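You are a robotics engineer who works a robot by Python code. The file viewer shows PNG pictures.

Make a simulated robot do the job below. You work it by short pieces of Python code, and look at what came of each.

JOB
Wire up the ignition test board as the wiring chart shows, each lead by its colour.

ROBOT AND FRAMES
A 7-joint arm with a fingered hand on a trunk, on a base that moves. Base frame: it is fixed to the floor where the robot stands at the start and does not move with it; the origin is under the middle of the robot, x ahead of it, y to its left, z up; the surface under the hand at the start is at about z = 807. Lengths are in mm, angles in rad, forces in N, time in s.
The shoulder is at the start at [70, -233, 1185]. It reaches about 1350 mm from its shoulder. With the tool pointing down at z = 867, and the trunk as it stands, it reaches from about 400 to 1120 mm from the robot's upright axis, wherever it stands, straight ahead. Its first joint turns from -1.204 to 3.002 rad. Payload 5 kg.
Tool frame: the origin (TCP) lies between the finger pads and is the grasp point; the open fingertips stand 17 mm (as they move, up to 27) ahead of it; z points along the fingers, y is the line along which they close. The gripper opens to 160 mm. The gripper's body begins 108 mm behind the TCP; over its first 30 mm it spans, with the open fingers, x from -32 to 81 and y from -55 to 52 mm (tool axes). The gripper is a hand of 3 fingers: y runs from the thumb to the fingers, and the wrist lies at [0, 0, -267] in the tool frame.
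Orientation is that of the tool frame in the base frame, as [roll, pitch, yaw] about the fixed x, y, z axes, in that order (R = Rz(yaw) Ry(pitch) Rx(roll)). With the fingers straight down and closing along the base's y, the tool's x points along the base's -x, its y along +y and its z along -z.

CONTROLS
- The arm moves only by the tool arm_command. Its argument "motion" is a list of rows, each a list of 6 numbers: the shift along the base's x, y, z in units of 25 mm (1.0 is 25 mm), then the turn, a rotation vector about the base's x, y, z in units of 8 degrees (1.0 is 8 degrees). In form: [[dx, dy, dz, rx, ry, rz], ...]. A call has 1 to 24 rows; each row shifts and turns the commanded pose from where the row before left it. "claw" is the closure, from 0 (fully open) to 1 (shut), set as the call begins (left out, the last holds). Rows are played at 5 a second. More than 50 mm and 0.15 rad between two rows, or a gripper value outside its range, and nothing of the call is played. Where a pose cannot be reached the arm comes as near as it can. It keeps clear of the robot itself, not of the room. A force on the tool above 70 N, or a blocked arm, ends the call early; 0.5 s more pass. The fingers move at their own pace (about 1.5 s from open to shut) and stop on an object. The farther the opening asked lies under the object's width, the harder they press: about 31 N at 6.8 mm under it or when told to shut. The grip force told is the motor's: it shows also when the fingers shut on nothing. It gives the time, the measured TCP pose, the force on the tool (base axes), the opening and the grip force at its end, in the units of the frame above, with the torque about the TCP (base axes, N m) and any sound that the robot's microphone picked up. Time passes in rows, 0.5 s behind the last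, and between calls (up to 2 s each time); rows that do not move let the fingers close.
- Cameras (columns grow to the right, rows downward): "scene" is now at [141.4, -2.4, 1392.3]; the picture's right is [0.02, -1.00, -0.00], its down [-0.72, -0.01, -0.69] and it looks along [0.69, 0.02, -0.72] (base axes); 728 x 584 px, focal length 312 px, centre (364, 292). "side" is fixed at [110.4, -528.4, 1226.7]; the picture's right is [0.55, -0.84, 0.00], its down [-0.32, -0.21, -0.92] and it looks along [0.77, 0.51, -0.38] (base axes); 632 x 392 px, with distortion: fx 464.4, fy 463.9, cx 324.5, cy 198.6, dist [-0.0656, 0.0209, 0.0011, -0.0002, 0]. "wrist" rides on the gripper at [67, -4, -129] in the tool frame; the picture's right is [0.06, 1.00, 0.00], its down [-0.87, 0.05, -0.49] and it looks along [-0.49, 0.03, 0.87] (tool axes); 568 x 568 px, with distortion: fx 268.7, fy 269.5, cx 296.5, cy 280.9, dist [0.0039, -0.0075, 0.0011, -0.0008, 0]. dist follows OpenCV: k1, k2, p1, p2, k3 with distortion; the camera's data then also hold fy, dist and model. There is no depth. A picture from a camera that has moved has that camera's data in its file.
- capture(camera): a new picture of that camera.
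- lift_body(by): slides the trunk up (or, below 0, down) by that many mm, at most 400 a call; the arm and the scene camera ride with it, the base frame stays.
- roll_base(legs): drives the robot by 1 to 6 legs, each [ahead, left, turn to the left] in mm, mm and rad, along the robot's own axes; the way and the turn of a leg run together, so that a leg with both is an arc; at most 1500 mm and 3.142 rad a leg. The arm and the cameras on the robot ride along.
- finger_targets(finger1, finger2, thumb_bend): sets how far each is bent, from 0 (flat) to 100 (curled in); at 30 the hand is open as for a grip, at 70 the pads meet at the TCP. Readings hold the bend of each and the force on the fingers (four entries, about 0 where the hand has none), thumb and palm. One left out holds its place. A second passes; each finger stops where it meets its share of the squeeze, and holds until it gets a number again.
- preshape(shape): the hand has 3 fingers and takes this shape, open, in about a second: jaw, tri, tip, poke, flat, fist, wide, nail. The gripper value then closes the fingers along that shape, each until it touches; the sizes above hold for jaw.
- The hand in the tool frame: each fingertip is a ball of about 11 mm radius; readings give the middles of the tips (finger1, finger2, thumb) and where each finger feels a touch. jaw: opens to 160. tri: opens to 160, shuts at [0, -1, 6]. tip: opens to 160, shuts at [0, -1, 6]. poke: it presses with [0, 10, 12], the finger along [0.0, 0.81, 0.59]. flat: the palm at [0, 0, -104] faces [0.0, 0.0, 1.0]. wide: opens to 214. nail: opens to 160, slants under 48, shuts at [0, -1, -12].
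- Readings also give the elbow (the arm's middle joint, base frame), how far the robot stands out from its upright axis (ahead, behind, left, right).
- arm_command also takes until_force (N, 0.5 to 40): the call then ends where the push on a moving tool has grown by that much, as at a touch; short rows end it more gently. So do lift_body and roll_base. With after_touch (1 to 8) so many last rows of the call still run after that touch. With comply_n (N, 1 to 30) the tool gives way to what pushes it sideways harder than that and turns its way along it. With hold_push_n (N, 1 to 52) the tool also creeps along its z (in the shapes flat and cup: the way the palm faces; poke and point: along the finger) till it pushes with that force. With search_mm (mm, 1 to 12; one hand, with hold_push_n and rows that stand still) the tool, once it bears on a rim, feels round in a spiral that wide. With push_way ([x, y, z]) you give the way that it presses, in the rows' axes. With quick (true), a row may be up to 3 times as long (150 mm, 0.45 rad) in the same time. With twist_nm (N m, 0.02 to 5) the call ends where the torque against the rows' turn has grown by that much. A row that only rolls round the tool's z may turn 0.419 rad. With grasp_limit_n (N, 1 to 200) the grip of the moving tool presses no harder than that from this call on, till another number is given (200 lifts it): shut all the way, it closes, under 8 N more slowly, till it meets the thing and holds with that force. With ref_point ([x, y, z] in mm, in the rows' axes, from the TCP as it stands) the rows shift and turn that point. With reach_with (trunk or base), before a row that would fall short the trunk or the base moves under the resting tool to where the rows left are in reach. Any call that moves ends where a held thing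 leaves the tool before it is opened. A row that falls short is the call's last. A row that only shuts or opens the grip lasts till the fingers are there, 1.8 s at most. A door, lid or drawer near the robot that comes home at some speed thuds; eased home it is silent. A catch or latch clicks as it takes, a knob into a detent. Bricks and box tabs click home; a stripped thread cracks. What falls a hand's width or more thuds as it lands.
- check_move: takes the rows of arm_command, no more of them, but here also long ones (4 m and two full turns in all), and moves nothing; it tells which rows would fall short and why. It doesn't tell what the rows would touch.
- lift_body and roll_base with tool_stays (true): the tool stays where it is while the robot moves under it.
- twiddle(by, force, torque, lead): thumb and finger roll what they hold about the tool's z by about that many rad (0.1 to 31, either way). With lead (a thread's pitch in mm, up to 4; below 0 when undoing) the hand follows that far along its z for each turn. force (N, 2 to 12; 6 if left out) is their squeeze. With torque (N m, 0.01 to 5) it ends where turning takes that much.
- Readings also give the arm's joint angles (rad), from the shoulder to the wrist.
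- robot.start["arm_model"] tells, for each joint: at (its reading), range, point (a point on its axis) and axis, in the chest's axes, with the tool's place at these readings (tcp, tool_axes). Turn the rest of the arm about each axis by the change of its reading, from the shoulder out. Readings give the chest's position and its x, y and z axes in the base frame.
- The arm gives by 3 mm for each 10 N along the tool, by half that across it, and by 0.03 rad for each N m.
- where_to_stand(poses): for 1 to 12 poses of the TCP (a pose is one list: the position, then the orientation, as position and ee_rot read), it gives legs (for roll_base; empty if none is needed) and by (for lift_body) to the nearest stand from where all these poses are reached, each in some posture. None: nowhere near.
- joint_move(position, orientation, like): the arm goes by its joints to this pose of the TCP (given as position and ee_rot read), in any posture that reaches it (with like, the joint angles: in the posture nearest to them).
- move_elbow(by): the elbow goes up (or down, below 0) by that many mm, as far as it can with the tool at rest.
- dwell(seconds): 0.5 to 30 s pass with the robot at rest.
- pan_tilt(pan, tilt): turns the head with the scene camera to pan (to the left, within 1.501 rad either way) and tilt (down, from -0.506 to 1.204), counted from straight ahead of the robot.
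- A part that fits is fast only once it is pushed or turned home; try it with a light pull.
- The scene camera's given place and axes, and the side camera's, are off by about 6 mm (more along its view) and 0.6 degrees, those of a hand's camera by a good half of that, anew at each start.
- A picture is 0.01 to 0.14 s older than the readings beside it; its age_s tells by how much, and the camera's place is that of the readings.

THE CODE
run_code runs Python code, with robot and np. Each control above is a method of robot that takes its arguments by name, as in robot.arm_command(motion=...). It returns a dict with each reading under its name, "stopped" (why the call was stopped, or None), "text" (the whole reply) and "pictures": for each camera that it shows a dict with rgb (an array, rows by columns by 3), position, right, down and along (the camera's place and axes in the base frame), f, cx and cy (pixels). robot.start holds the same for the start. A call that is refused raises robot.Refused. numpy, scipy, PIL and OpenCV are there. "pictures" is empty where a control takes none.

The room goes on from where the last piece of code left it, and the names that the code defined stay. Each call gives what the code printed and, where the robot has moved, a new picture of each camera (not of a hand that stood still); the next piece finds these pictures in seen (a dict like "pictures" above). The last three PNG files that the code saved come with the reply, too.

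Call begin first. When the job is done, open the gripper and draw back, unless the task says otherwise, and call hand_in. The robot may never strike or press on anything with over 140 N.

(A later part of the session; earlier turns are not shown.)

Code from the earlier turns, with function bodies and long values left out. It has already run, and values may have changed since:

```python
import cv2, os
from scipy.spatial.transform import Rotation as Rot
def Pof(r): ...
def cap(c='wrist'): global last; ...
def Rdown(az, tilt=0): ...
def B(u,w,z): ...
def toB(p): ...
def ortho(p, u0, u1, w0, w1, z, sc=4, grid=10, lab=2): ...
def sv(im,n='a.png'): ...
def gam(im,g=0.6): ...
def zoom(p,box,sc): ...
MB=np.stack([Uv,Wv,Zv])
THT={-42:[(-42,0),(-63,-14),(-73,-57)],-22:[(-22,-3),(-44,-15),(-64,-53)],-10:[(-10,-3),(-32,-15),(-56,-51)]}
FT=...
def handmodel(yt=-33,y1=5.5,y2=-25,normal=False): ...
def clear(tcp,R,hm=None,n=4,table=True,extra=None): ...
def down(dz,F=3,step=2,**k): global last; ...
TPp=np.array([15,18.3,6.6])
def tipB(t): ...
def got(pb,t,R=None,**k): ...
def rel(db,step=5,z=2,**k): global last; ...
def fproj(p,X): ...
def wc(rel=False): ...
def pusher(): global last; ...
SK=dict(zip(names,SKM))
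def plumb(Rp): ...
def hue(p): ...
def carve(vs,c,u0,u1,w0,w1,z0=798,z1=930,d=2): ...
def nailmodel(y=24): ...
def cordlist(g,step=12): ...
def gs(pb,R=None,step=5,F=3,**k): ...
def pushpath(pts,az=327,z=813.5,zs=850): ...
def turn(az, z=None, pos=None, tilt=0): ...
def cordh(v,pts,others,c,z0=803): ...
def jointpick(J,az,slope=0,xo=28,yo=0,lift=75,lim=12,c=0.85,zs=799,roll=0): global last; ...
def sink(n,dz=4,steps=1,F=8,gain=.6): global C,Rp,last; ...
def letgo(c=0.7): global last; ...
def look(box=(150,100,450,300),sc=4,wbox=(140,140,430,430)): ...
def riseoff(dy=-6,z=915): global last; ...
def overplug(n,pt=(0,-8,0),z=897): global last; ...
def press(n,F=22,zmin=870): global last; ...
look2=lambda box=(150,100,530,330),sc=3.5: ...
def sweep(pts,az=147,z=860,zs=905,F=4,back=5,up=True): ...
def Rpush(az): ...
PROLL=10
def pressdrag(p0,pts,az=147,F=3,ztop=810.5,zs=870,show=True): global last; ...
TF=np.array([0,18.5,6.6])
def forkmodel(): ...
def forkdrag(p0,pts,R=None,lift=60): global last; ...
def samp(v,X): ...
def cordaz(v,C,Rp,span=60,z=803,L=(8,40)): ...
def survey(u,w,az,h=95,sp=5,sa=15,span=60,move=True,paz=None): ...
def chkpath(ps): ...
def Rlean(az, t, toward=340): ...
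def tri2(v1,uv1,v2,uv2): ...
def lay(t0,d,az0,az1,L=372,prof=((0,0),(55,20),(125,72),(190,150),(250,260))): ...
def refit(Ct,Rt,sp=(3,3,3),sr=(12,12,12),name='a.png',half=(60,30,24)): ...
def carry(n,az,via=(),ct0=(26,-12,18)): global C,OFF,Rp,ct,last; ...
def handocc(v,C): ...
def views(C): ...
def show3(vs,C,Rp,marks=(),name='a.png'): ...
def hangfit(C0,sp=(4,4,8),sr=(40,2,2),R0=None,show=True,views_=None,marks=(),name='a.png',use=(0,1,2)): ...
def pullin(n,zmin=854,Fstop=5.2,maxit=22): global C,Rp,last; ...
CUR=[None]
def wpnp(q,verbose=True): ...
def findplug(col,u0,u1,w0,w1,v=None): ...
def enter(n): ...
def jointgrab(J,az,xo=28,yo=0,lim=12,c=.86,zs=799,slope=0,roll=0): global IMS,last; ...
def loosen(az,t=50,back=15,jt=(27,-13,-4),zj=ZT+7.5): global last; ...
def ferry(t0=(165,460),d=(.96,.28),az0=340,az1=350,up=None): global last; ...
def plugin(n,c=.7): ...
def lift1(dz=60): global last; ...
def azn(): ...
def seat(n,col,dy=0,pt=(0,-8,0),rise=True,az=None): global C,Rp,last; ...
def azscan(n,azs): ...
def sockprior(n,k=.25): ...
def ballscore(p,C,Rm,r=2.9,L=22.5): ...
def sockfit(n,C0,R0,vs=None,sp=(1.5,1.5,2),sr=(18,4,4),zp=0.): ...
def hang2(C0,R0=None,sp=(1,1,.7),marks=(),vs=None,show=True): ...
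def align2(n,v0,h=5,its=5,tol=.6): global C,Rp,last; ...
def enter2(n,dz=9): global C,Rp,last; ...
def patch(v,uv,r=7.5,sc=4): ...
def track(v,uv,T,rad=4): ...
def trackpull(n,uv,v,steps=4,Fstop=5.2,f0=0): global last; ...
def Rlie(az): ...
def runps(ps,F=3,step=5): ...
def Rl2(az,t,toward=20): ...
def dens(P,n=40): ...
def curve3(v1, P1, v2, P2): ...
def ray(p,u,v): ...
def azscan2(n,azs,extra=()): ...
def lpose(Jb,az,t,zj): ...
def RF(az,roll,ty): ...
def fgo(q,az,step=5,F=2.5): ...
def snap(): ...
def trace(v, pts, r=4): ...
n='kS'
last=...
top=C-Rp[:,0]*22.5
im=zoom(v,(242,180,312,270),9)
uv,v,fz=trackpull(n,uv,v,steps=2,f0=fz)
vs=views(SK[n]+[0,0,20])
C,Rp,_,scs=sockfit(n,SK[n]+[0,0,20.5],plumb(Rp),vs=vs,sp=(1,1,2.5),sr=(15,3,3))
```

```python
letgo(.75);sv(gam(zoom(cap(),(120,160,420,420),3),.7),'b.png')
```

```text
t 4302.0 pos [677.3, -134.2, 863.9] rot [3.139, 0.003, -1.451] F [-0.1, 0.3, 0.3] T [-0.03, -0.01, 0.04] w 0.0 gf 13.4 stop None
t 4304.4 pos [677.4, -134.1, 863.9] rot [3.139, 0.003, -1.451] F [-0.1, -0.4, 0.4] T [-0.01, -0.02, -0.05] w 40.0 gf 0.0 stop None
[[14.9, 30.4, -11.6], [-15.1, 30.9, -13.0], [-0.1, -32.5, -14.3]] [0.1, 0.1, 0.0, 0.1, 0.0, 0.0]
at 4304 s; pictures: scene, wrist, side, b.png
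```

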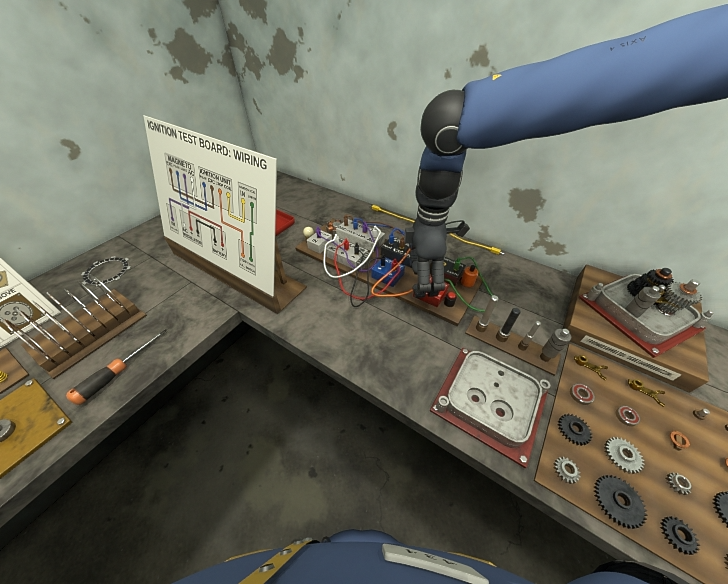

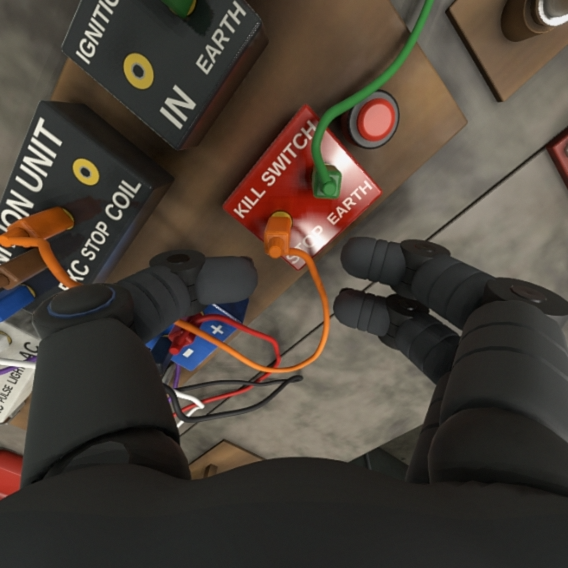

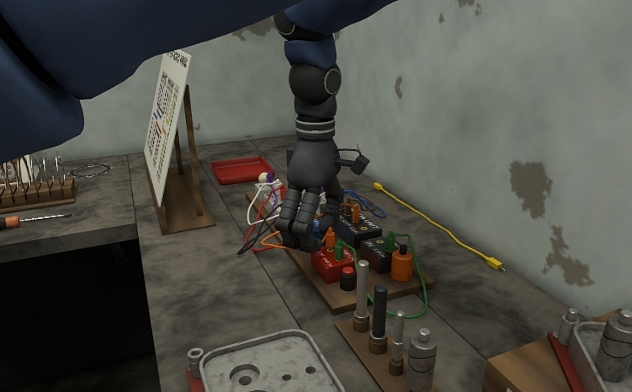

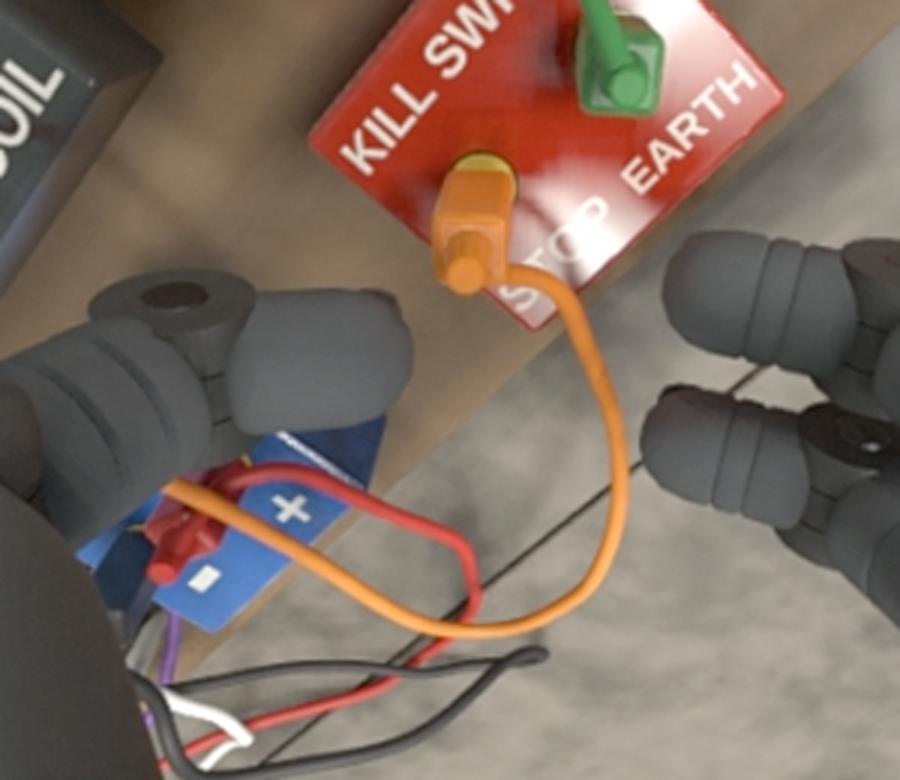

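```python
seat(n,'orange')
```

```text
t 4308.2 pos [675.8, -135.0, 917.0] rot [3.139, 0.003, -1.451] F [1.3, -0.7, -0.2] T [0.04, 0.0, 0.01] w 40.0 gf 0.1 stop None
before [247.03 664.73 867.22] [-0.02  0.02 -1.  ] [3.86, 3.8]
press az 246.8638239265175 7.48386743283513
off [0.13 1.64 0.  ]
err [ 0.24 -0.02 -0.2 ]
  z 888.4 [-0.61  0.16  0.3 ]  
  z 885.8 [ 0.51 -0.69  0.3 ]  
  z 884.3 [0.02 0.58 1.9 ]  
  z 881.7 [-0.64 -0.06  4.5 ]  
  z 882.0 [-1.03  0.07  7.7 ]  
  z 878.8 [-0.05 -0.08  8.3 ]  
  z 877.5 [ 0.5  -0.33  8.6 ]  
  z 877.0 [-1.39  2.45 12.7 ]  
  z 875.5 [-1.43  1.29 16.8 ]  
  z 875.2 [-2.27  1.83 20.9 ]  
after [247.2  664.58 860.76] [ 0.01 -0.   -1.  ] [3.5, 3.49]
{'mL': 'purple', 'lIN': 'purple', 'r+': 'red', 'b+': 'red', 'r-': 'black', 'b-': 'black', 'rAC': 'white', 'mAC': 'white', 'mP': 'blue', 'uP': 'blue', 'uE': 'brown', 'mE': 'brown', 'cE': 'green', 'kE': 'green', 'uS': 'orange', 'kS': 'orange'}
at 4334 s; pictures: scene, wrist, side, c.png
```

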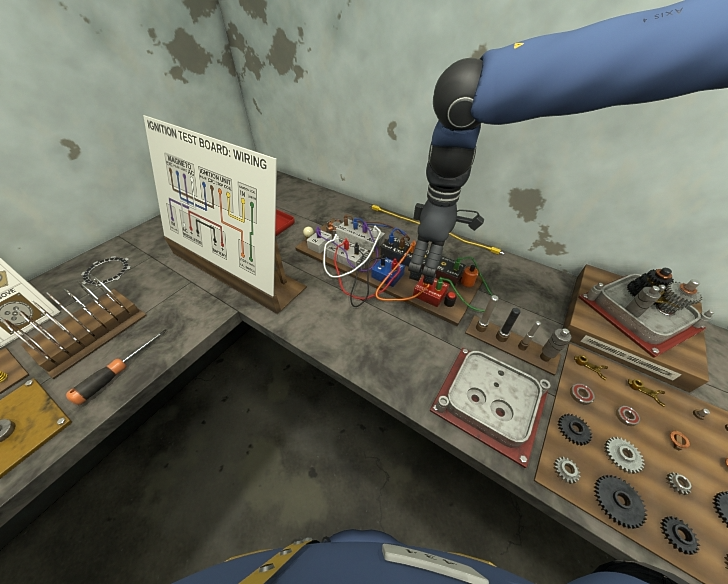

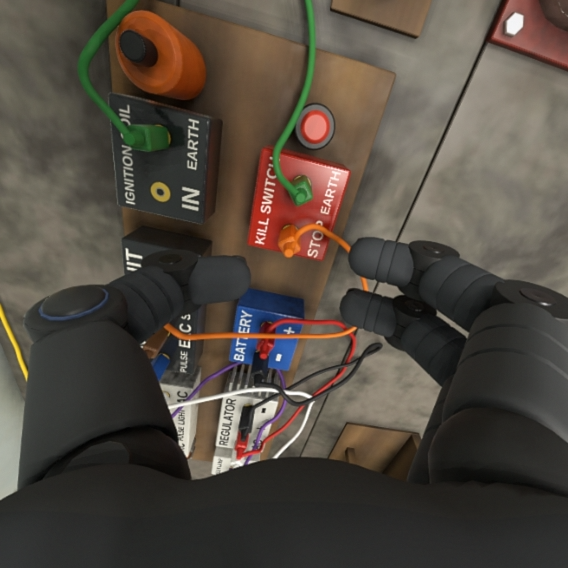

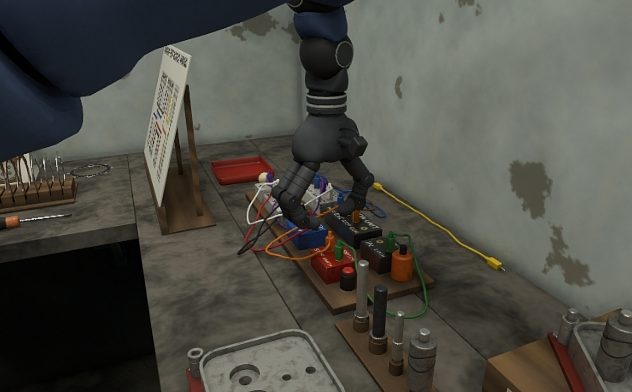

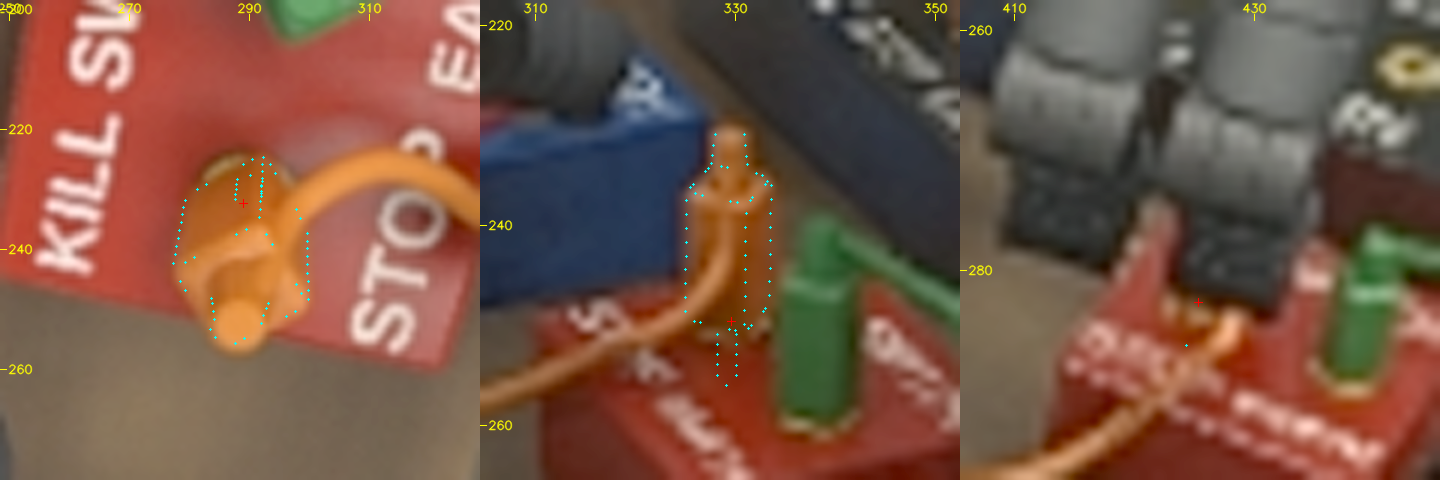

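```python
CUR[0]=None
gs(toB(Pof(last))+[0,0,60],step=8)
azscan2('cIN',[170,180,190,200,205,210,215,220,230,240,250,260,270,280])
azscan2('uC',[57,70,75,80,85,90,95,100,110,300,320,340],extra=('cIN',))
azscan2('uC',[80,90,100,110,350,360,370,375,380,385,390,400])
azscan2('cIN',[190,200,210,215,220,225,230,235,240,250,260,270,280,290],extra=('uC',))
runps([((250,760,1010),Rdown(237)),((260,830,1010),Rdown(237))],step=10)
v=wc(True);sv(ortho(v,0,480,700,980,803,sc=3,grid=20,lab=2),'b.png')
```

```text
== cIN with ()
170 [(10.5, 'plug_cE', 'th1'), (11.6, 'plug_uS', 'f2_1')] [(-5.9, 'plug_uS', 'f2_1')]
180 [(10.2, 'plug_uS', 'f2_1'), (16.0, 'plug_cE', 'th1')] [(-1.8, 'plug_uS', 'f2_1')]
190 [(13.7, 'plug_uS', 'f2_1'), (21.1, 'plug_cE', 'th1')] [(9.9, 'plug_uS', 'f2_1')]
200 [(20.8, 'plug_uS', 'f2_1'), (25.5, 'plug_cE', 'th0')] [(21.5, 'plug_uS', 'f2_0')]
205 [(25.0, 'plug_uS', 'f2_1'), (27.4, 'plug_cE', 'th0')] [(26.5, 'plug_uS', 'f2_0')]
210 [(29.1, 'plug_cE', 'th0'), (29.2, 'plug_uS', 'f2_1')] [(20.8, 'plug_kS', 'f1_1')]
215 [(25.8, 'plug_kS', 'f1_1'), (29.1, 'plug_cE', 'f1_0')] [(15.0, 'plug_kS', 'f1_1')]
220 [(22.7, 'plug_kS', 'f1_1'), (28.0, 'plug_cE', 'f1_0')] [(9.8, 'plug_kS', 'f1_1')]
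230 [(18.7, 'plug_kS', 'f1_1'), (25.7, 'plug_cE', 'f1_0')] [(2.3, 'plug_kS', 'f1_1')]
240 [(18.7, 'plug_kS', 'f1_1'), (23.0, 'plug_cE', 'f1_0')] [(2.6, 'plug_kS', 'f1_1')]
250 [(14.8, 'plug_kS', 'f2_1'), (20.1, 'plug_cE', 'f1_0')] [(-2.3, 'plug_kS', 'f2_1')]
260 [(10.9, 'plug_kS', 'f2_1'), (17.0, 'plug_cE', 'f1_0')] [(-5.2, 'plug_kS', 'f2_1')]
270 [(11.8, 'plug_kS', 'f2_1'), (13.8, 'plug_cE', 'f1_0')] [(1.4, 'plug_kE', 'f2_1')]
280 [(9.8, 'plug_cE', 'f1_0'), (13.9, 'plug_kE', 'f2_1')] [(-2.3, 'plug_kE', 'f2_1')]
== uC with ('cIN',)
57 [(13.2, 'plug_cIN', 'f2_0'), (23.6, 'plug_uS', 'f1_0')] [(28.7, 'plug_cIN', 'th0')]
70 [(19.4, 'plug_cIN', 'th0'), (19.9, 'plug_uS', 'f1_0')] [(21.9, 'plug_cIN', 'th0')]
75 [(17.8, 'plug_cIN', 'th0'), (18.4, 'plug_uS', 'f1_0')] [(19.4, 'plug_cIN', 'th0')]
80 [(15.8, 'plug_cIN', 'th0'), (16.8, 'plug_uS', 'f1_0')] [(17.0, 'plug_cIN', 'th0')]
85 [(13.1, 'plug_cIN', 'th1'), (15.2, 'plug_uS', 'f1_0')] [(14.6, 'plug_cIN', 'th0')]
90 [(10.1, 'plug_cIN', 'th1'), (13.5, 'plug_uS', 'f1_0')] [(11.8, 'plug_cIN', 'th0')]
95 [(7.2, 'plug_cIN', 'th1'), (11.7, 'plug_uS', 'f1_0')] [(8.5, 'plug_cIN', 'th0')]
100 [(4.5, 'plug_cIN', 'th1'), (9.5, 'plug_uS', 'f1_0')] [(5.0, 'plug_cIN', 'th0')]
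110 [(-0.2, 'plug_cIN', 'th1'), (4.9, 'plug_uS', 'f1_0')] [(-3.1, 'plug_cIN', 'th1')]
300 [(-17.5, 'plug_uS', 'th1'), (6.6, 'plug_uE', 'th1')] [(-16.3, 'plug_uS', 'th0')]
320 [(-6.8, 'plug_uS', 'th1'), (-6.3, 'plug_cIN', 'f1_1')] [(-8.4, 'plug_cIN', 'f1_0')]
340 [(-7.0, 'plug_cIN', 'f1_1'), (5.0, 'plug_uS', 'th1')] [(-9.0, 'plug_cIN', 'f1_0')]
== uC with ()
80 [(16.8, 'plug_uS', 'f1_0'), (40.7, 'plug_kS', 'th1')] [(29.4, 'plug_uS', 'f1_0')]
90 [(13.5, 'plug_uS', 'f1_0'), (40.1, 'plug_cE', 'th1')] [(23.8, 'plug_uS', 'f1_0')]
100 [(9.5, 'plug_uS', 'f1_0'), (33.2, 'plug_uE', 'f1_1')] [(18.0, 'plug_uS', 'f1_0')]
110 [(4.9, 'plug_uS', 'f1_0'), (24.5, 'plug_uE', 'f1_1')] [(12.1, 'plug_uS', 'f1_0')]
350 [(10.7, 'plug_uS', 'th1'), (12.0, 'plug_cE', 'f2_1')] [(-5.6, 'plug_cE', 'f2_1')]
360 [(10.5, 'plug_cE', 'f2_1'), (16.2, 'plug_uS', 'th1')] [(-1.8, 'plug_cE', 'f2_1')]
370 [(13.9, 'plug_cE', 'f2_1'), (21.3, 'plug_uS', 'th1')] [(9.8, 'plug_cE', 'f2_1')]
375 [(17.1, 'plug_cE', 'f2_1'), (23.6, 'plug_uS', 'th0')] [(15.9, 'plug_cE', 'f2_0')]
380 [(20.8, 'plug_cE', 'f2_1'), (25.6, 'plug_uS', 'th0')] [(21.4, 'plug_cE', 'f2_0')]
385 [(25.0, 'plug_cE', 'f2_1'), (27.4, 'plug_uS', 'th0')] [(25.8, 'plug_b+', 'th1')]
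390 [(29.1, 'plug_uS', 'th0'), (29.2, 'plug_cE', 'f2_1')] [(28.0, 'plug_b+', 'th1')]
400 [(27.8, 'plug_uS', 'f1_0'), (36.2, 'plug_cE', 'f2_0')] [(34.2, 'plug_uS', 'th0')]
== cIN with ('uC',)
190 [(-13.2, 'plug_uC', 'f2_0'), (13.7, 'plug_uS', 'f2_1')] [(-10.8, 'plug_uC', 'f2_0')]
200 [(-6.0, 'plug_uC', 'f2_0'), (20.8, 'plug_uS', 'f2_1')] [(-0.9, 'plug_uC', 'f2_0')]
210 [(0.1, 'plug_uC', 'f2_0'), (29.1, 'plug_cE', 'th0')] [(8.8, 'plug_uC', 'f2_0')]
215 [(2.4, 'plug_uC', 'f2_0'), (25.8, 'plug_kS', 'f1_1')] [(13.7, 'plug_uC', 'f2_0')]
220 [(4.4, 'plug_uC', 'f2_0'), (22.7, 'plug_kS', 'f1_1')] [(9.8, 'plug_kS', 'f1_1')]
225 [(6.5, 'plug_uC', 'f2_0'), (20.3, 'plug_kS', 'f1_1')] [(5.4, 'plug_kS', 'f1_1')]
230 [(9.1, 'plug_uC', 'f2_0'), (18.7, 'plug_kS', 'f1_1')] [(2.3, 'plug_kS', 'f1_1')]
235 [(11.9, 'plug_uC', 'f2_0'), (18.2, 'plug_kS', 'f1_1')] [(1.3, 'plug_kS', 'f1_1')]
240 [(15.0, 'plug_uC', 'f2_0'), (18.7, 'plug_kS', 'f1_1')] [(2.6, 'plug_kS', 'f1_1')]
250 [(14.8, 'plug_kS', 'f2_1'), (19.4, 'plug_uC', 'th0')] [(-2.3, 'plug_kS', 'f2_1')]
260 [(10.9, 'plug_kS', 'f2_1'), (15.8, 'plug_uC', 'th0')] [(-5.2, 'plug_kS', 'f2_1')]
270 [(10.1, 'plug_uC', 'th1'), (11.8, 'plug_kS', 'f2_1')] [(1.4, 'plug_kE', 'f2_1')]
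280 [(4.4, 'plug_uC', 'th1'), (9.8, 'plug_cE', 'f1_0')] [(-2.3, 'plug_kE', 'f2_1')]
290 [(-0.2, 'plug_uC', 'th1'), (5.2, 'plug_cE', 'f1_0')] [(-3.1, 'plug_uC', 'th1')]
[1, 2] every row is in reach
at 4346 s; pictures: scene, wrist, side, b.png
```

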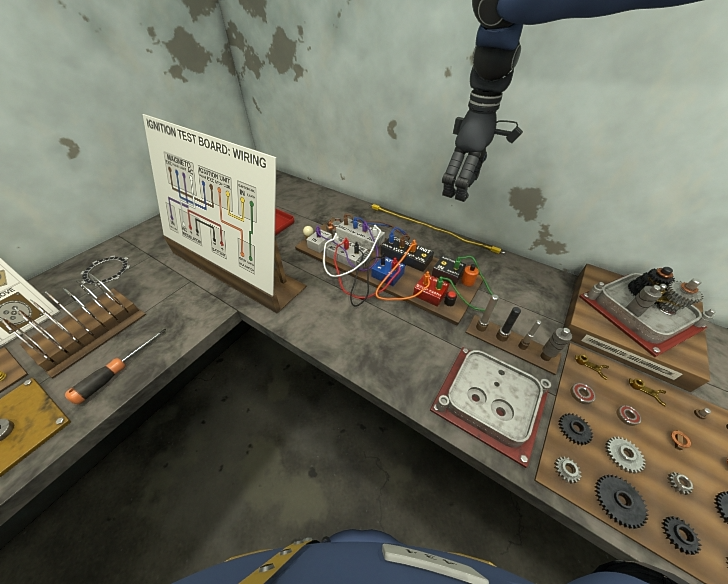

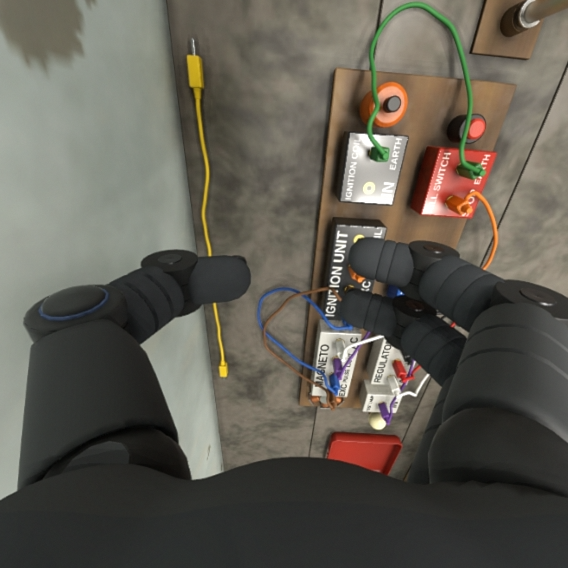

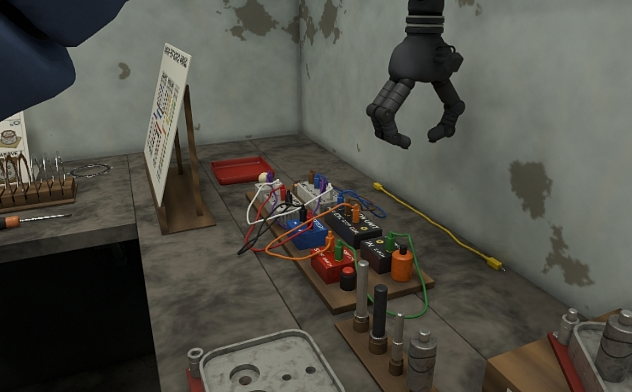

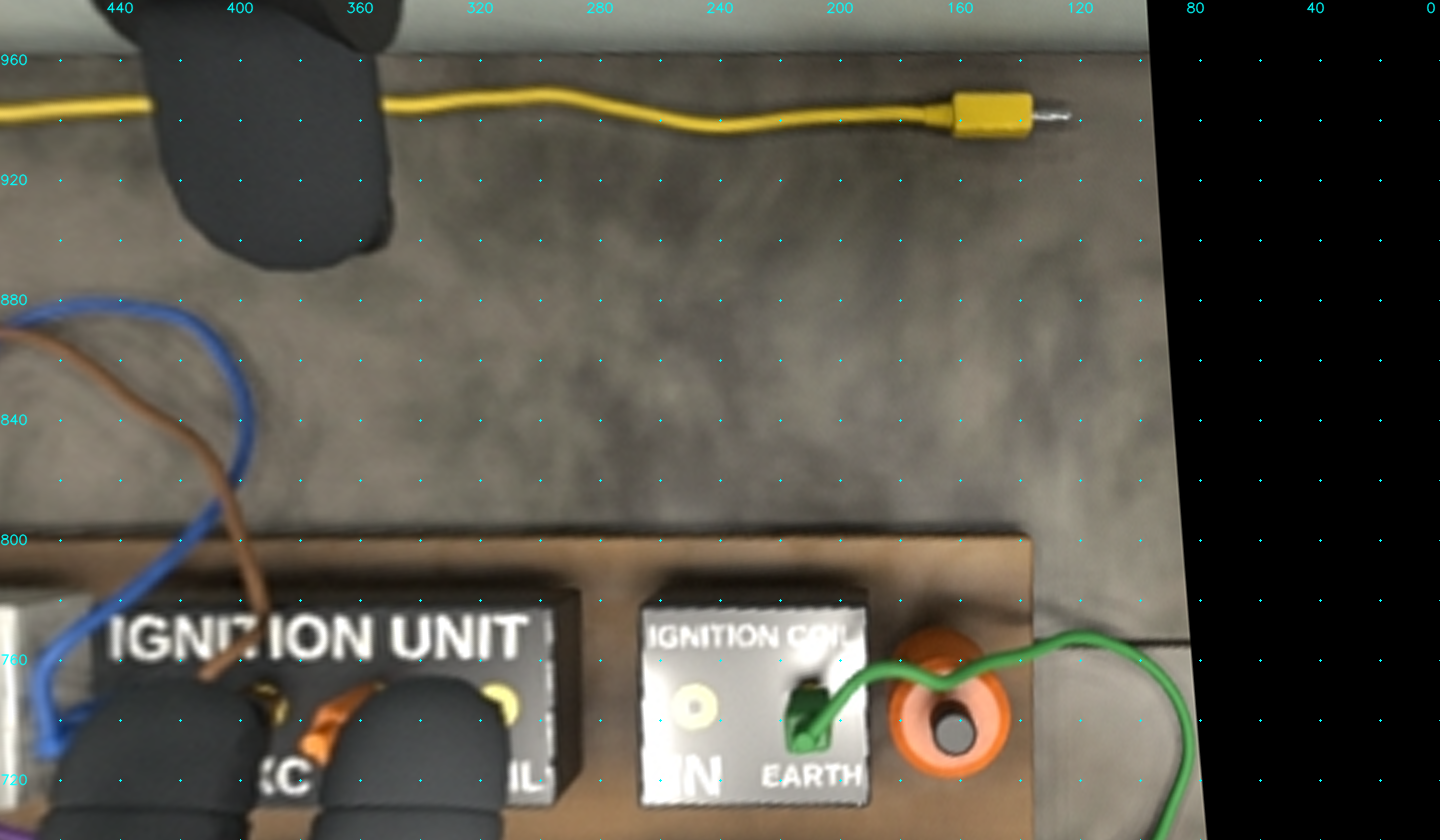

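```python
print(TPp,TF,PROLL); print(FT,THT)
hm=handmodel(-52,18.3)
def Rtl(R,t,toward=327):
    a=np.radians(toward);return Rot.from_rotvec(np.radians(t)*np.array([np.sin(a),-np.cos(a),0])).as_matrix()@R
for az in (100,120,147,170,200,237,270,300,327,350):
  for t in (10,15,20,25,30):
    R=Rtl(Rpush(az),t)
    c=clear(B(240,948,813)-R@TPp,R,hm,table=False,n=30)
    nm,A=hm;Pw=(B(240,948,813)-R@TPp+A[:,:3]@R.T)@MB.T
    k=np.array([np.linalg.norm(a[:3]-TPp)>12 for a in A])
    wl=(962-Pw[:,1]-A[:,3]);i=np.argmin(np.where(k,wl,99));zl=Pw[:,2]-A[:,3]-799;j=np.argmin(np.where(k,zl,99))
    c2=[x for x in clear(B(240,850,813)-R@TPp,R,hm,table=False,n=30) if x[1]!='wall'][0]
    print(az,t,'wall %.1f %s'%(wl[i],nm[i]),'table %.1f %s'%(zl[j],nm[j]),c2)
```

```text
[15.  18.3  6.6] [ 0.  18.5  6.6] 10
{-25: [(-25, -53), (-5, -40), (34, -49)], 5.5: [(5.5, 3.6), (27, -8), (47, -46)], 17: [(17, 7), (35, -9), (51, -48)], 31: [(31, 7.5), (48, -11), (60, -51)], 50: [(50, 6), (64, -15), (68, -55)]} {-42: [(-42, 0), (-63, -14), (-73, -57)], -22: [(-22, -3), (-44, -15), (-64, -53)], -10: [(-10, -3), (-32, -15), (-56, -51)]}
100 10 wall -28.7 palm0 table 11.0 f1_0 (1.6, 'coilb', 'th1')
100 15 wall -23.1 f2_1 table 11.0 th0 (-1.4, 'base', 'th0')
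100 20 wall -17.8 f2_1 table 7.9 th0 (-7.3, 'coil', 'th1')
100 25 wall -12.3 f2_1 table 4.7 th0 (-14.2, 'coil', 'th1')
100 30 wall -6.7 f2_1 table 1.5 th0 (-17.8, 'coil', 'th1')
120 10 wall -27.8 back0 table 10.4 f1_0 (19.4, 'base', 'th0')
120 15 wall -22.5 f2_1 table 10.8 f1_0 (16.3, 'base', 'th0')
120 20 wall -17.1 f2_1 table 11.0 f1_0 (13.0, 'base', 'th0')
120 25 wall -11.7 f2_1 table 11.2 f1_0 (9.2, 'coil', 'th1')
120 30 wall -6.1 f2_1 table 11.2 th0 (2.6, 'coil', 'th1')
147 10 wall -30.5 back0 table 9.5 f1_0 (33.2, 'base', 'f1_0')
147 15 wall -17.4 back0 table 9.3 f1_0 (31.9, 'base', 'f1_1')
147 20 wall -9.7 f2_0 table 9.1 f1_0 (30.3, 'base', 'f1_1')
147 25 wall -4.7 f2_0 table 8.9 f1_0 (28.4, 'base', 'f1_1')
147 30 wall -1.6 th0 table 8.6 f1_0 (24.4, 'unit', 'f1_2')
170 10 wall -36.2 th0 table 8.6 f1_0 (24.1, 'base', 'f1_1')
170 15 wall -32.4 th0 table 8.1 f1_0 (22.0, 'base', 'f1_1')
170 20 wall -28.4 th0 table 7.5 f1_0 (18.1, 'unit', 'f1_2')
170 25 wall -24.2 th0 table 6.9 f1_0 (13.5, 'unit', 'f1_2')
170 30 wall -20.3 th0 table 6.2 f1_0 (8.3, 'unit', 'f1_2')
200 10 wall -62.2 th0 table 7.8 f1_0 (11.5, 'coilb', 'f1_1')
200 15 wall -57.9 th0 table 6.8 f1_0 (7.6, 'coilb', 'f1_1')
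200 20 wall -53.2 th0 table 5.8 f1_0 (3.9, 'coilb', 'f1_2')
200 25 wall -48.1 th0 table 4.8 f1_0 (0.4, 'coilb', 'f1_2')
200 30 wall -42.6 th0 table 3.7 f1_0 (-2.9, 'coilb', 'f1_2')
237 10 wall -68.5 th0 table 7.4 f1_0 (1.2, 'coilb', 'f1_1')
237 15 wall -64.1 th0 table 6.2 f1_0 (-3.4, 'coilb', 'f1_1')
237 20 wall -59.2 th0 table 5.0 f1_0 (-7.3, 'coilb', 'f1_2')
237 25 wall -53.9 th0 table 3.7 f1_0 (-10.8, 'coilb', 'f1_2')
237 30 wall -48.1 th0 table 2.1 f1_0 (-15.7, 'coilb', 'f1_2')
270 10 wall -48.2 th0 table 7.7 f1_0 (7.3, 'coilb', 'f2_1')
270 15 wall -44.2 th0 table 6.7 f1_0 (2.0, 'coilb', 'f2_1')
270 20 wall -39.9 th0 table 5.6 f1_0 (-2.8, 'coilb', 'f2_2')
270 25 wall -35.3 th0 table 4.6 f1_0 (-8.5, 'coilb', 'f2_2')
270 30 wall -30.4 th0 table 3.5 f1_0 (-12.1, 'coilb', 'f2_2')
300 10 wall -29.4 cam0 table 8.5 f1_0 (6.6, 'coilb', 'f2_1')
300 15 wall -15.5 cam0 table 7.9 f1_0 (1.3, 'coilb', 'f2_1')
300 20 wall -7.4 th0 table 7.3 f1_0 (-3.4, 'coilb', 'f2_1')
300 25 wall -3.9 th0 table 6.6 f1_0 (-8.8, 'coilb', 'f2_2')
300 30 wall -0.4 th0 table 5.8 f1_0 (-12.1, 'coilb', 'f2_2')
327 10 wall -36.9 cam0 table 9.5 f1_0 (14.3, 'coilb', 'f2_1')
327 15 wall -22.9 cam0 table 9.3 f1_0 (9.3, 'coilb', 'f2_1')
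327 20 wall -8.8 cam0 table 9.1 f1_0 (4.7, 'coilb', 'f2_1')
327 25 wall 5.3 f1_0 table 8.9 f1_0 (-0.2, 'coilb', 'f2_2')
327 30 wall 5.8 f1_0 table 8.6 f1_0 (-5.1, 'coilb', 'f2_2')
350 10 wall -33.6 cam0 table 10.3 f1_0 (-1.6, 'unit', 'th1')
350 15 wall -19.6 cam0 table 9.9 th0 (-6.1, 'unit', 'th1')
350 20 wall -5.6 cam0 table 6.4 th0 (-10.4, 'unit', 'th1')
350 25 wall -0.6 f1_0 table 2.9 th0 (-15.3, 'unit', 'th1')
350 30 wall 0.7 f1_0 table -0.6 th0 (-17.9, 'unit', 'th1')
at 4346 s; pictures: none, as the robot has not moved
```

```python
runps([((250,780,1000),Rdown(280)),((245,780,990),Rdown(327))],step=10)
pusher();print(last['fingertips'])
R=Rtl(Rpush(327),27)
ps=[(toB(B(240,900,920)-R@TPp),R),(toB(B(240,935,850)-R@TPp),R)]
print(chkpath(ps+[(toB(B(240,947,810)-R@TPp),R)]))
for pb,R_ in ps: gs(pb,R_,step=6,F=2.5)
print(tipB(TPp),last['fingertips'])
v=wc(True);sv(ortho(v,120,360,840,990,802,sc=5),'b.png');sv(zoom(cap('side'),(330,100,560,320),4),'a.png')
```

```text
[2, 4] every row is in reach

jaw [[14.9, 91.2, 7.0], [-15.3, 89.8, 7.1], [-0.2, -92.5, 5.4]]
{'finger2': 100} [[14.9, 91.2, 7.0], [-14.8, -25.4, -52.2], [-0.2, -92.5, 5.4]] [30.0, 100.0, 30.0] [0.0, 0.0, 0.0, 0.1, 0.0, 0.1] w 168.1 gf 0.1 F [0.5, -0.2, -0.1]
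{'finger1': 66, 'thumb_bend': 45} [[14.6, 18.9, 6.8], [-14.8, -25.4, -52.2], [0.3, -55.1, 2.4]] [66.0, 100.0, 39.0] [0.0, 0.1, 0.0, 0.0, 0.0, 0.0] w 59.8 gf 0.1 F [-1.1, -0.6, -0.7]
[[14.6, 18.9, 6.8], [-14.8, -25.4, -52.2], [0.3, -55.1, 2.4]]
[1, 2, 3] every row is in reach

True
[239.15 934.28 848.67] [[14.6, 18.9, 6.8], [-14.8, -25.4, -52.2], [-0.9, -51.1, -0.6]]
at 4377 s; pictures: scene, wrist, side, b.png, a.png
```

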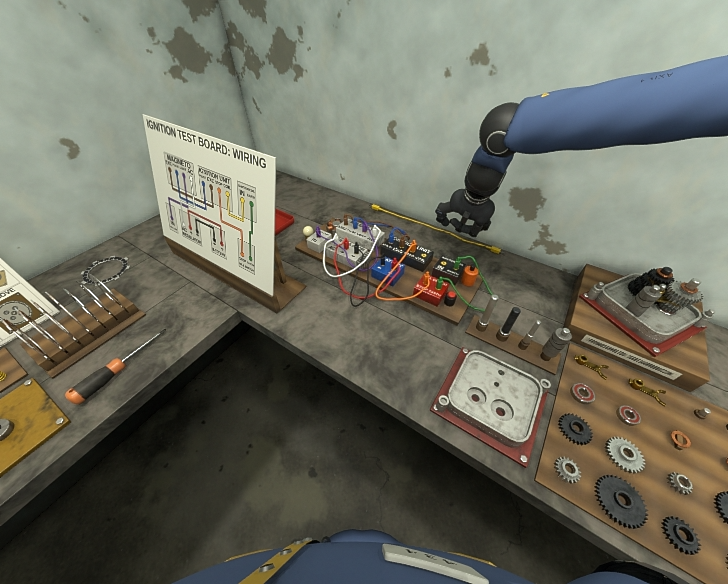

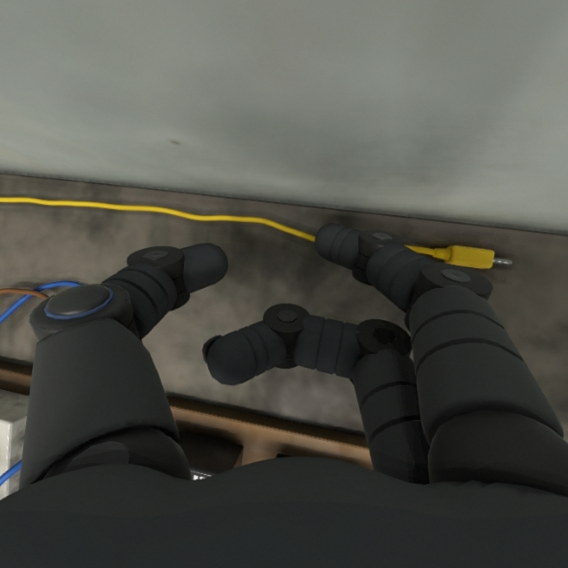

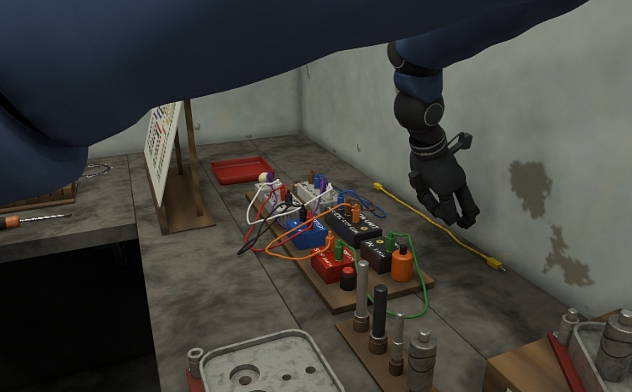

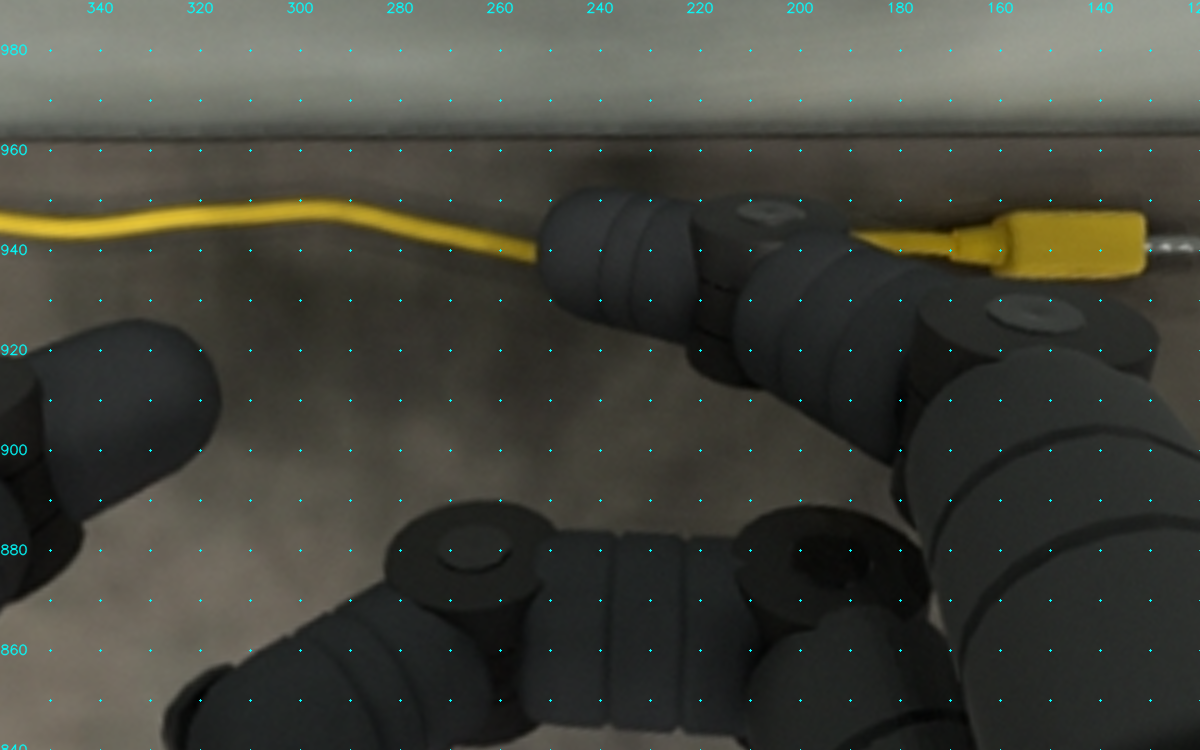

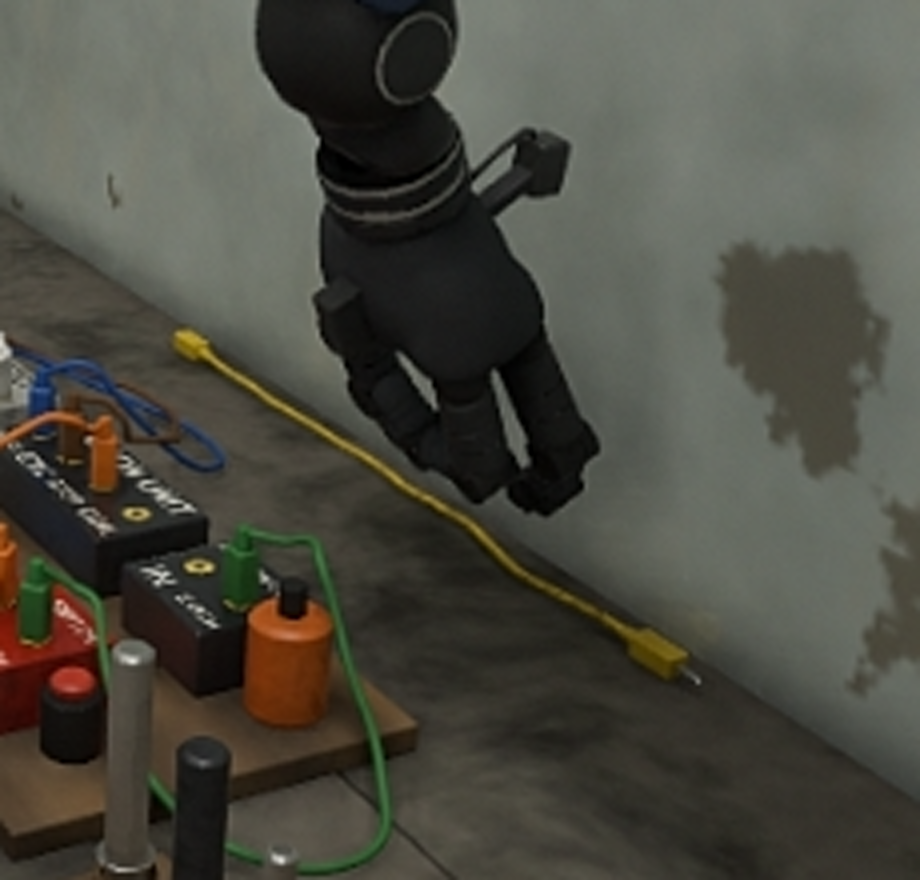

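```python
got((240,948,826),TPp,R,quiet=True,tol=.8,fix=2,step=4,until_force=2);print(tipB(TPp),last['stopped'])
if not last['stopped']:
    down(20,2,1);print(tipB(TPp),toB(np.array(last['force'])))
    rel((0,0,.8))
    i0=gam(zoom(cap(),(200,150,560,340),2.5),.7)
    rel((0,-30,0),step=3,until_force=4);print(tipB(TPp),last['stopped'])
    sv(np.vstack([i0,gam(zoom(cap(),(200,150,560,340),2.5),.7)]),'b.png')
```

```text
[240.61 948.4  825.29] None
t 4382.6 pos [918.8, -291.0, 814.6] rot [-2.962, -0.467, -0.577] F [-0.5, 0.5, 1.9] T [-0.07, -0.01, 0.01] w 56.0 gf 1.0 stop stopped in row 15: the force on the tool changed by as much as was asked; the commanded pose now lies on the row's line, as far along as the tool got
[239.9  946.79 812.64] [ 0.15 -0.69  1.9 ]
[241.22 917.43 813.04] None
at 4387 s; pictures: scene, wrist, side, b.png
```

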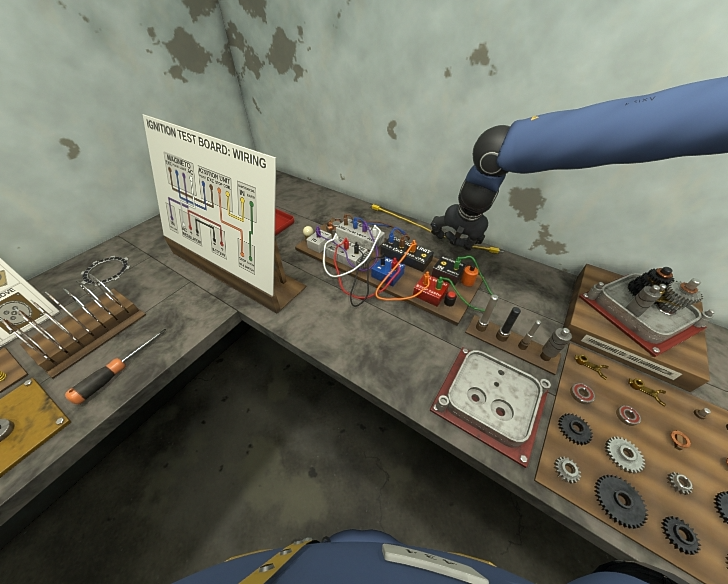

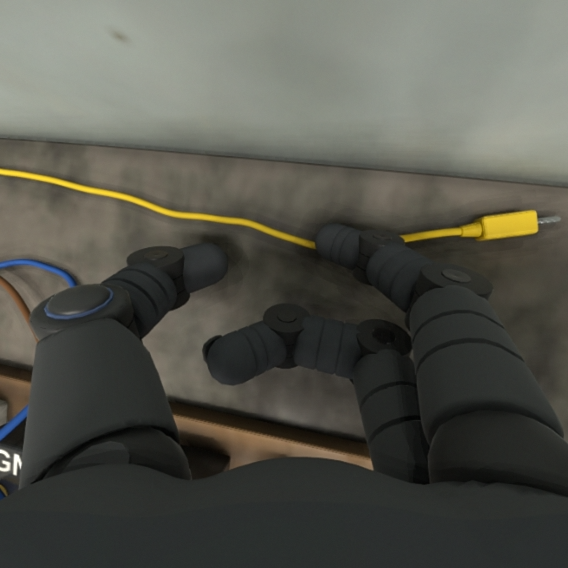

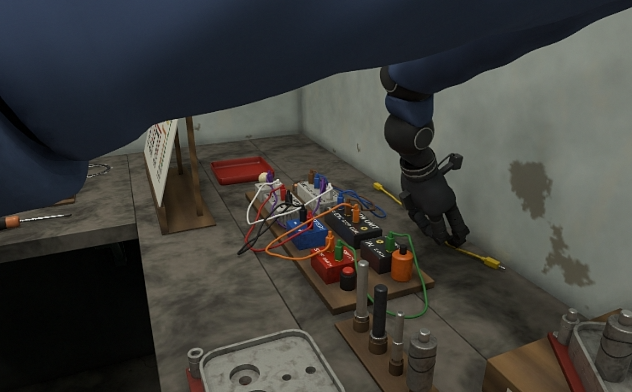

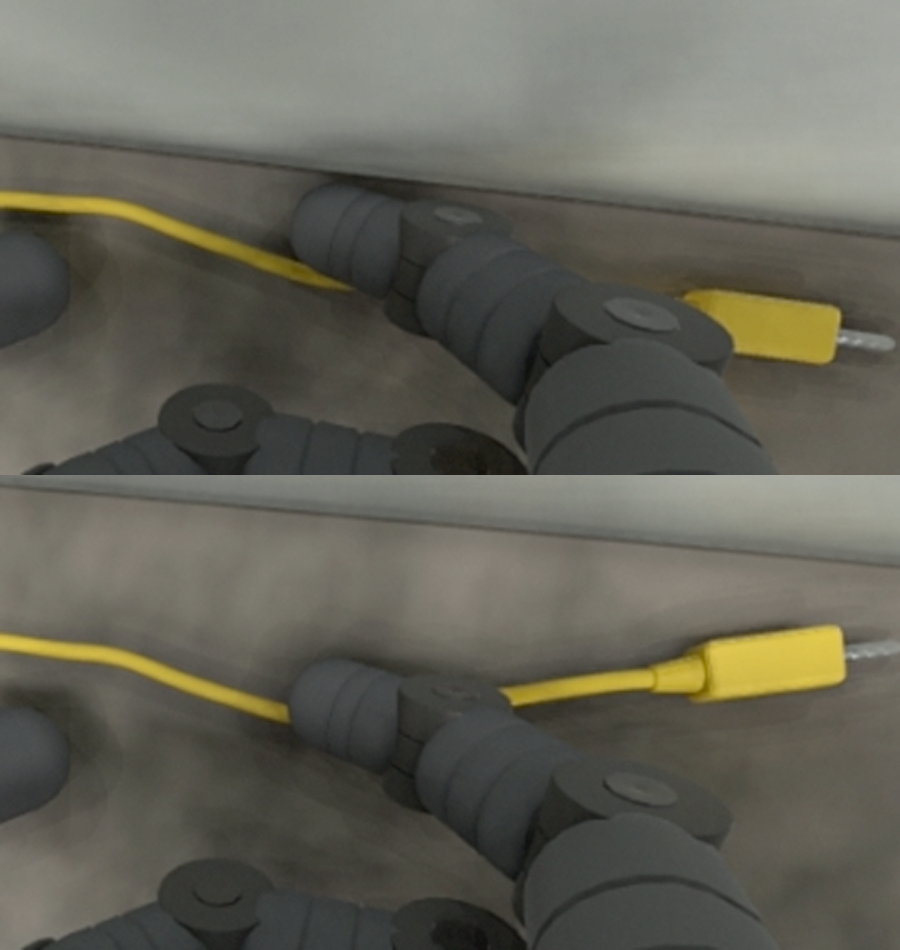

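```python
rel((-10,-30,-.3),step=3,until_force=4);print(tipB(TPp),last['stopped'],toB(np.array(last['force'])))
rel((0,5,1),step=3);rel((0,0,10),step=3);rel((0,0,45),step=8,until_force=3)
v=wc(True);sv(ortho(v,100,360,830,980,802,sc=5),'b.png')
hm=handmodel(-52,18.3)
for t in (5,10,15,20):
    R_=Rtl(Rpush(327),t)
    print(t,clear(B(175,935,813)-R_@TPp,R_,hm,table=False,n=2),clear(B(175,865,813)-R_@TPp,R_,hm,table=False,n=2))
    R_=Rtl(Rpush(147),t)
    print('  147',clear(B(175,935,813)-R_@TPp,R_,hm,table=False,n=2),clear(B(175,865,813)-R_@TPp,R_,hm,table=False,n=2))
```

```text
[230.64 887.24 813.42] None [ 0.02  0.58 -0.4 ]
5 [(-37.7, 'wall', 'cam0'), (94.4, 'base', 'f2_0')] [(32.3, 'wall', 'cam0'), (33.3, 'coilb', 'f2_0')]
  147 [(-30.5, 'wall', 'back0'), (107.6, 'plug_cE', 'cam0')] [(39.5, 'wall', 'back0'), (49.1, 'base', 'f1_0')]
10 [(-23.9, 'wall', 'cam0'), (89.5, 'base', 'f2_1')] [(28.6, 'coilb', 'f2_0'), (34.1, 'base', 'f2_0')]
  147 [(-17.5, 'wall', 'back0'), (94.0, 'plug_cE', 'cam0')] [(47.9, 'base', 'f1_1'), (52.5, 'wall', 'back0')]
15 [(-9.9, 'wall', 'cam0'), (84.6, 'base', 'f2_1')] [(24.3, 'coilb', 'f2_0'), (29.2, 'base', 'f2_0')]
  147 [(-4.4, 'wall', 'back0'), (80.3, 'plug_cE', 'cam0')] [(45.3, 'plug_cE', 'cam0'), (46.3, 'base', 'f1_1')]
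20 [(4.2, 'wall', 'cam0'), (73.1, 'coil', 'back0')] [(20.1, 'coilb', 'f2_0'), (24.2, 'base', 'f2_0')]
  147 [(3.3, 'wall', 'f2_0'), (66.7, 'plug_cE', 'cam0')] [(36.1, 'plug_cE', 'cam0'), (40.6, 'coiltip', 'cam0')]
at 4394 s; pictures: scene, wrist, side, b.png
```

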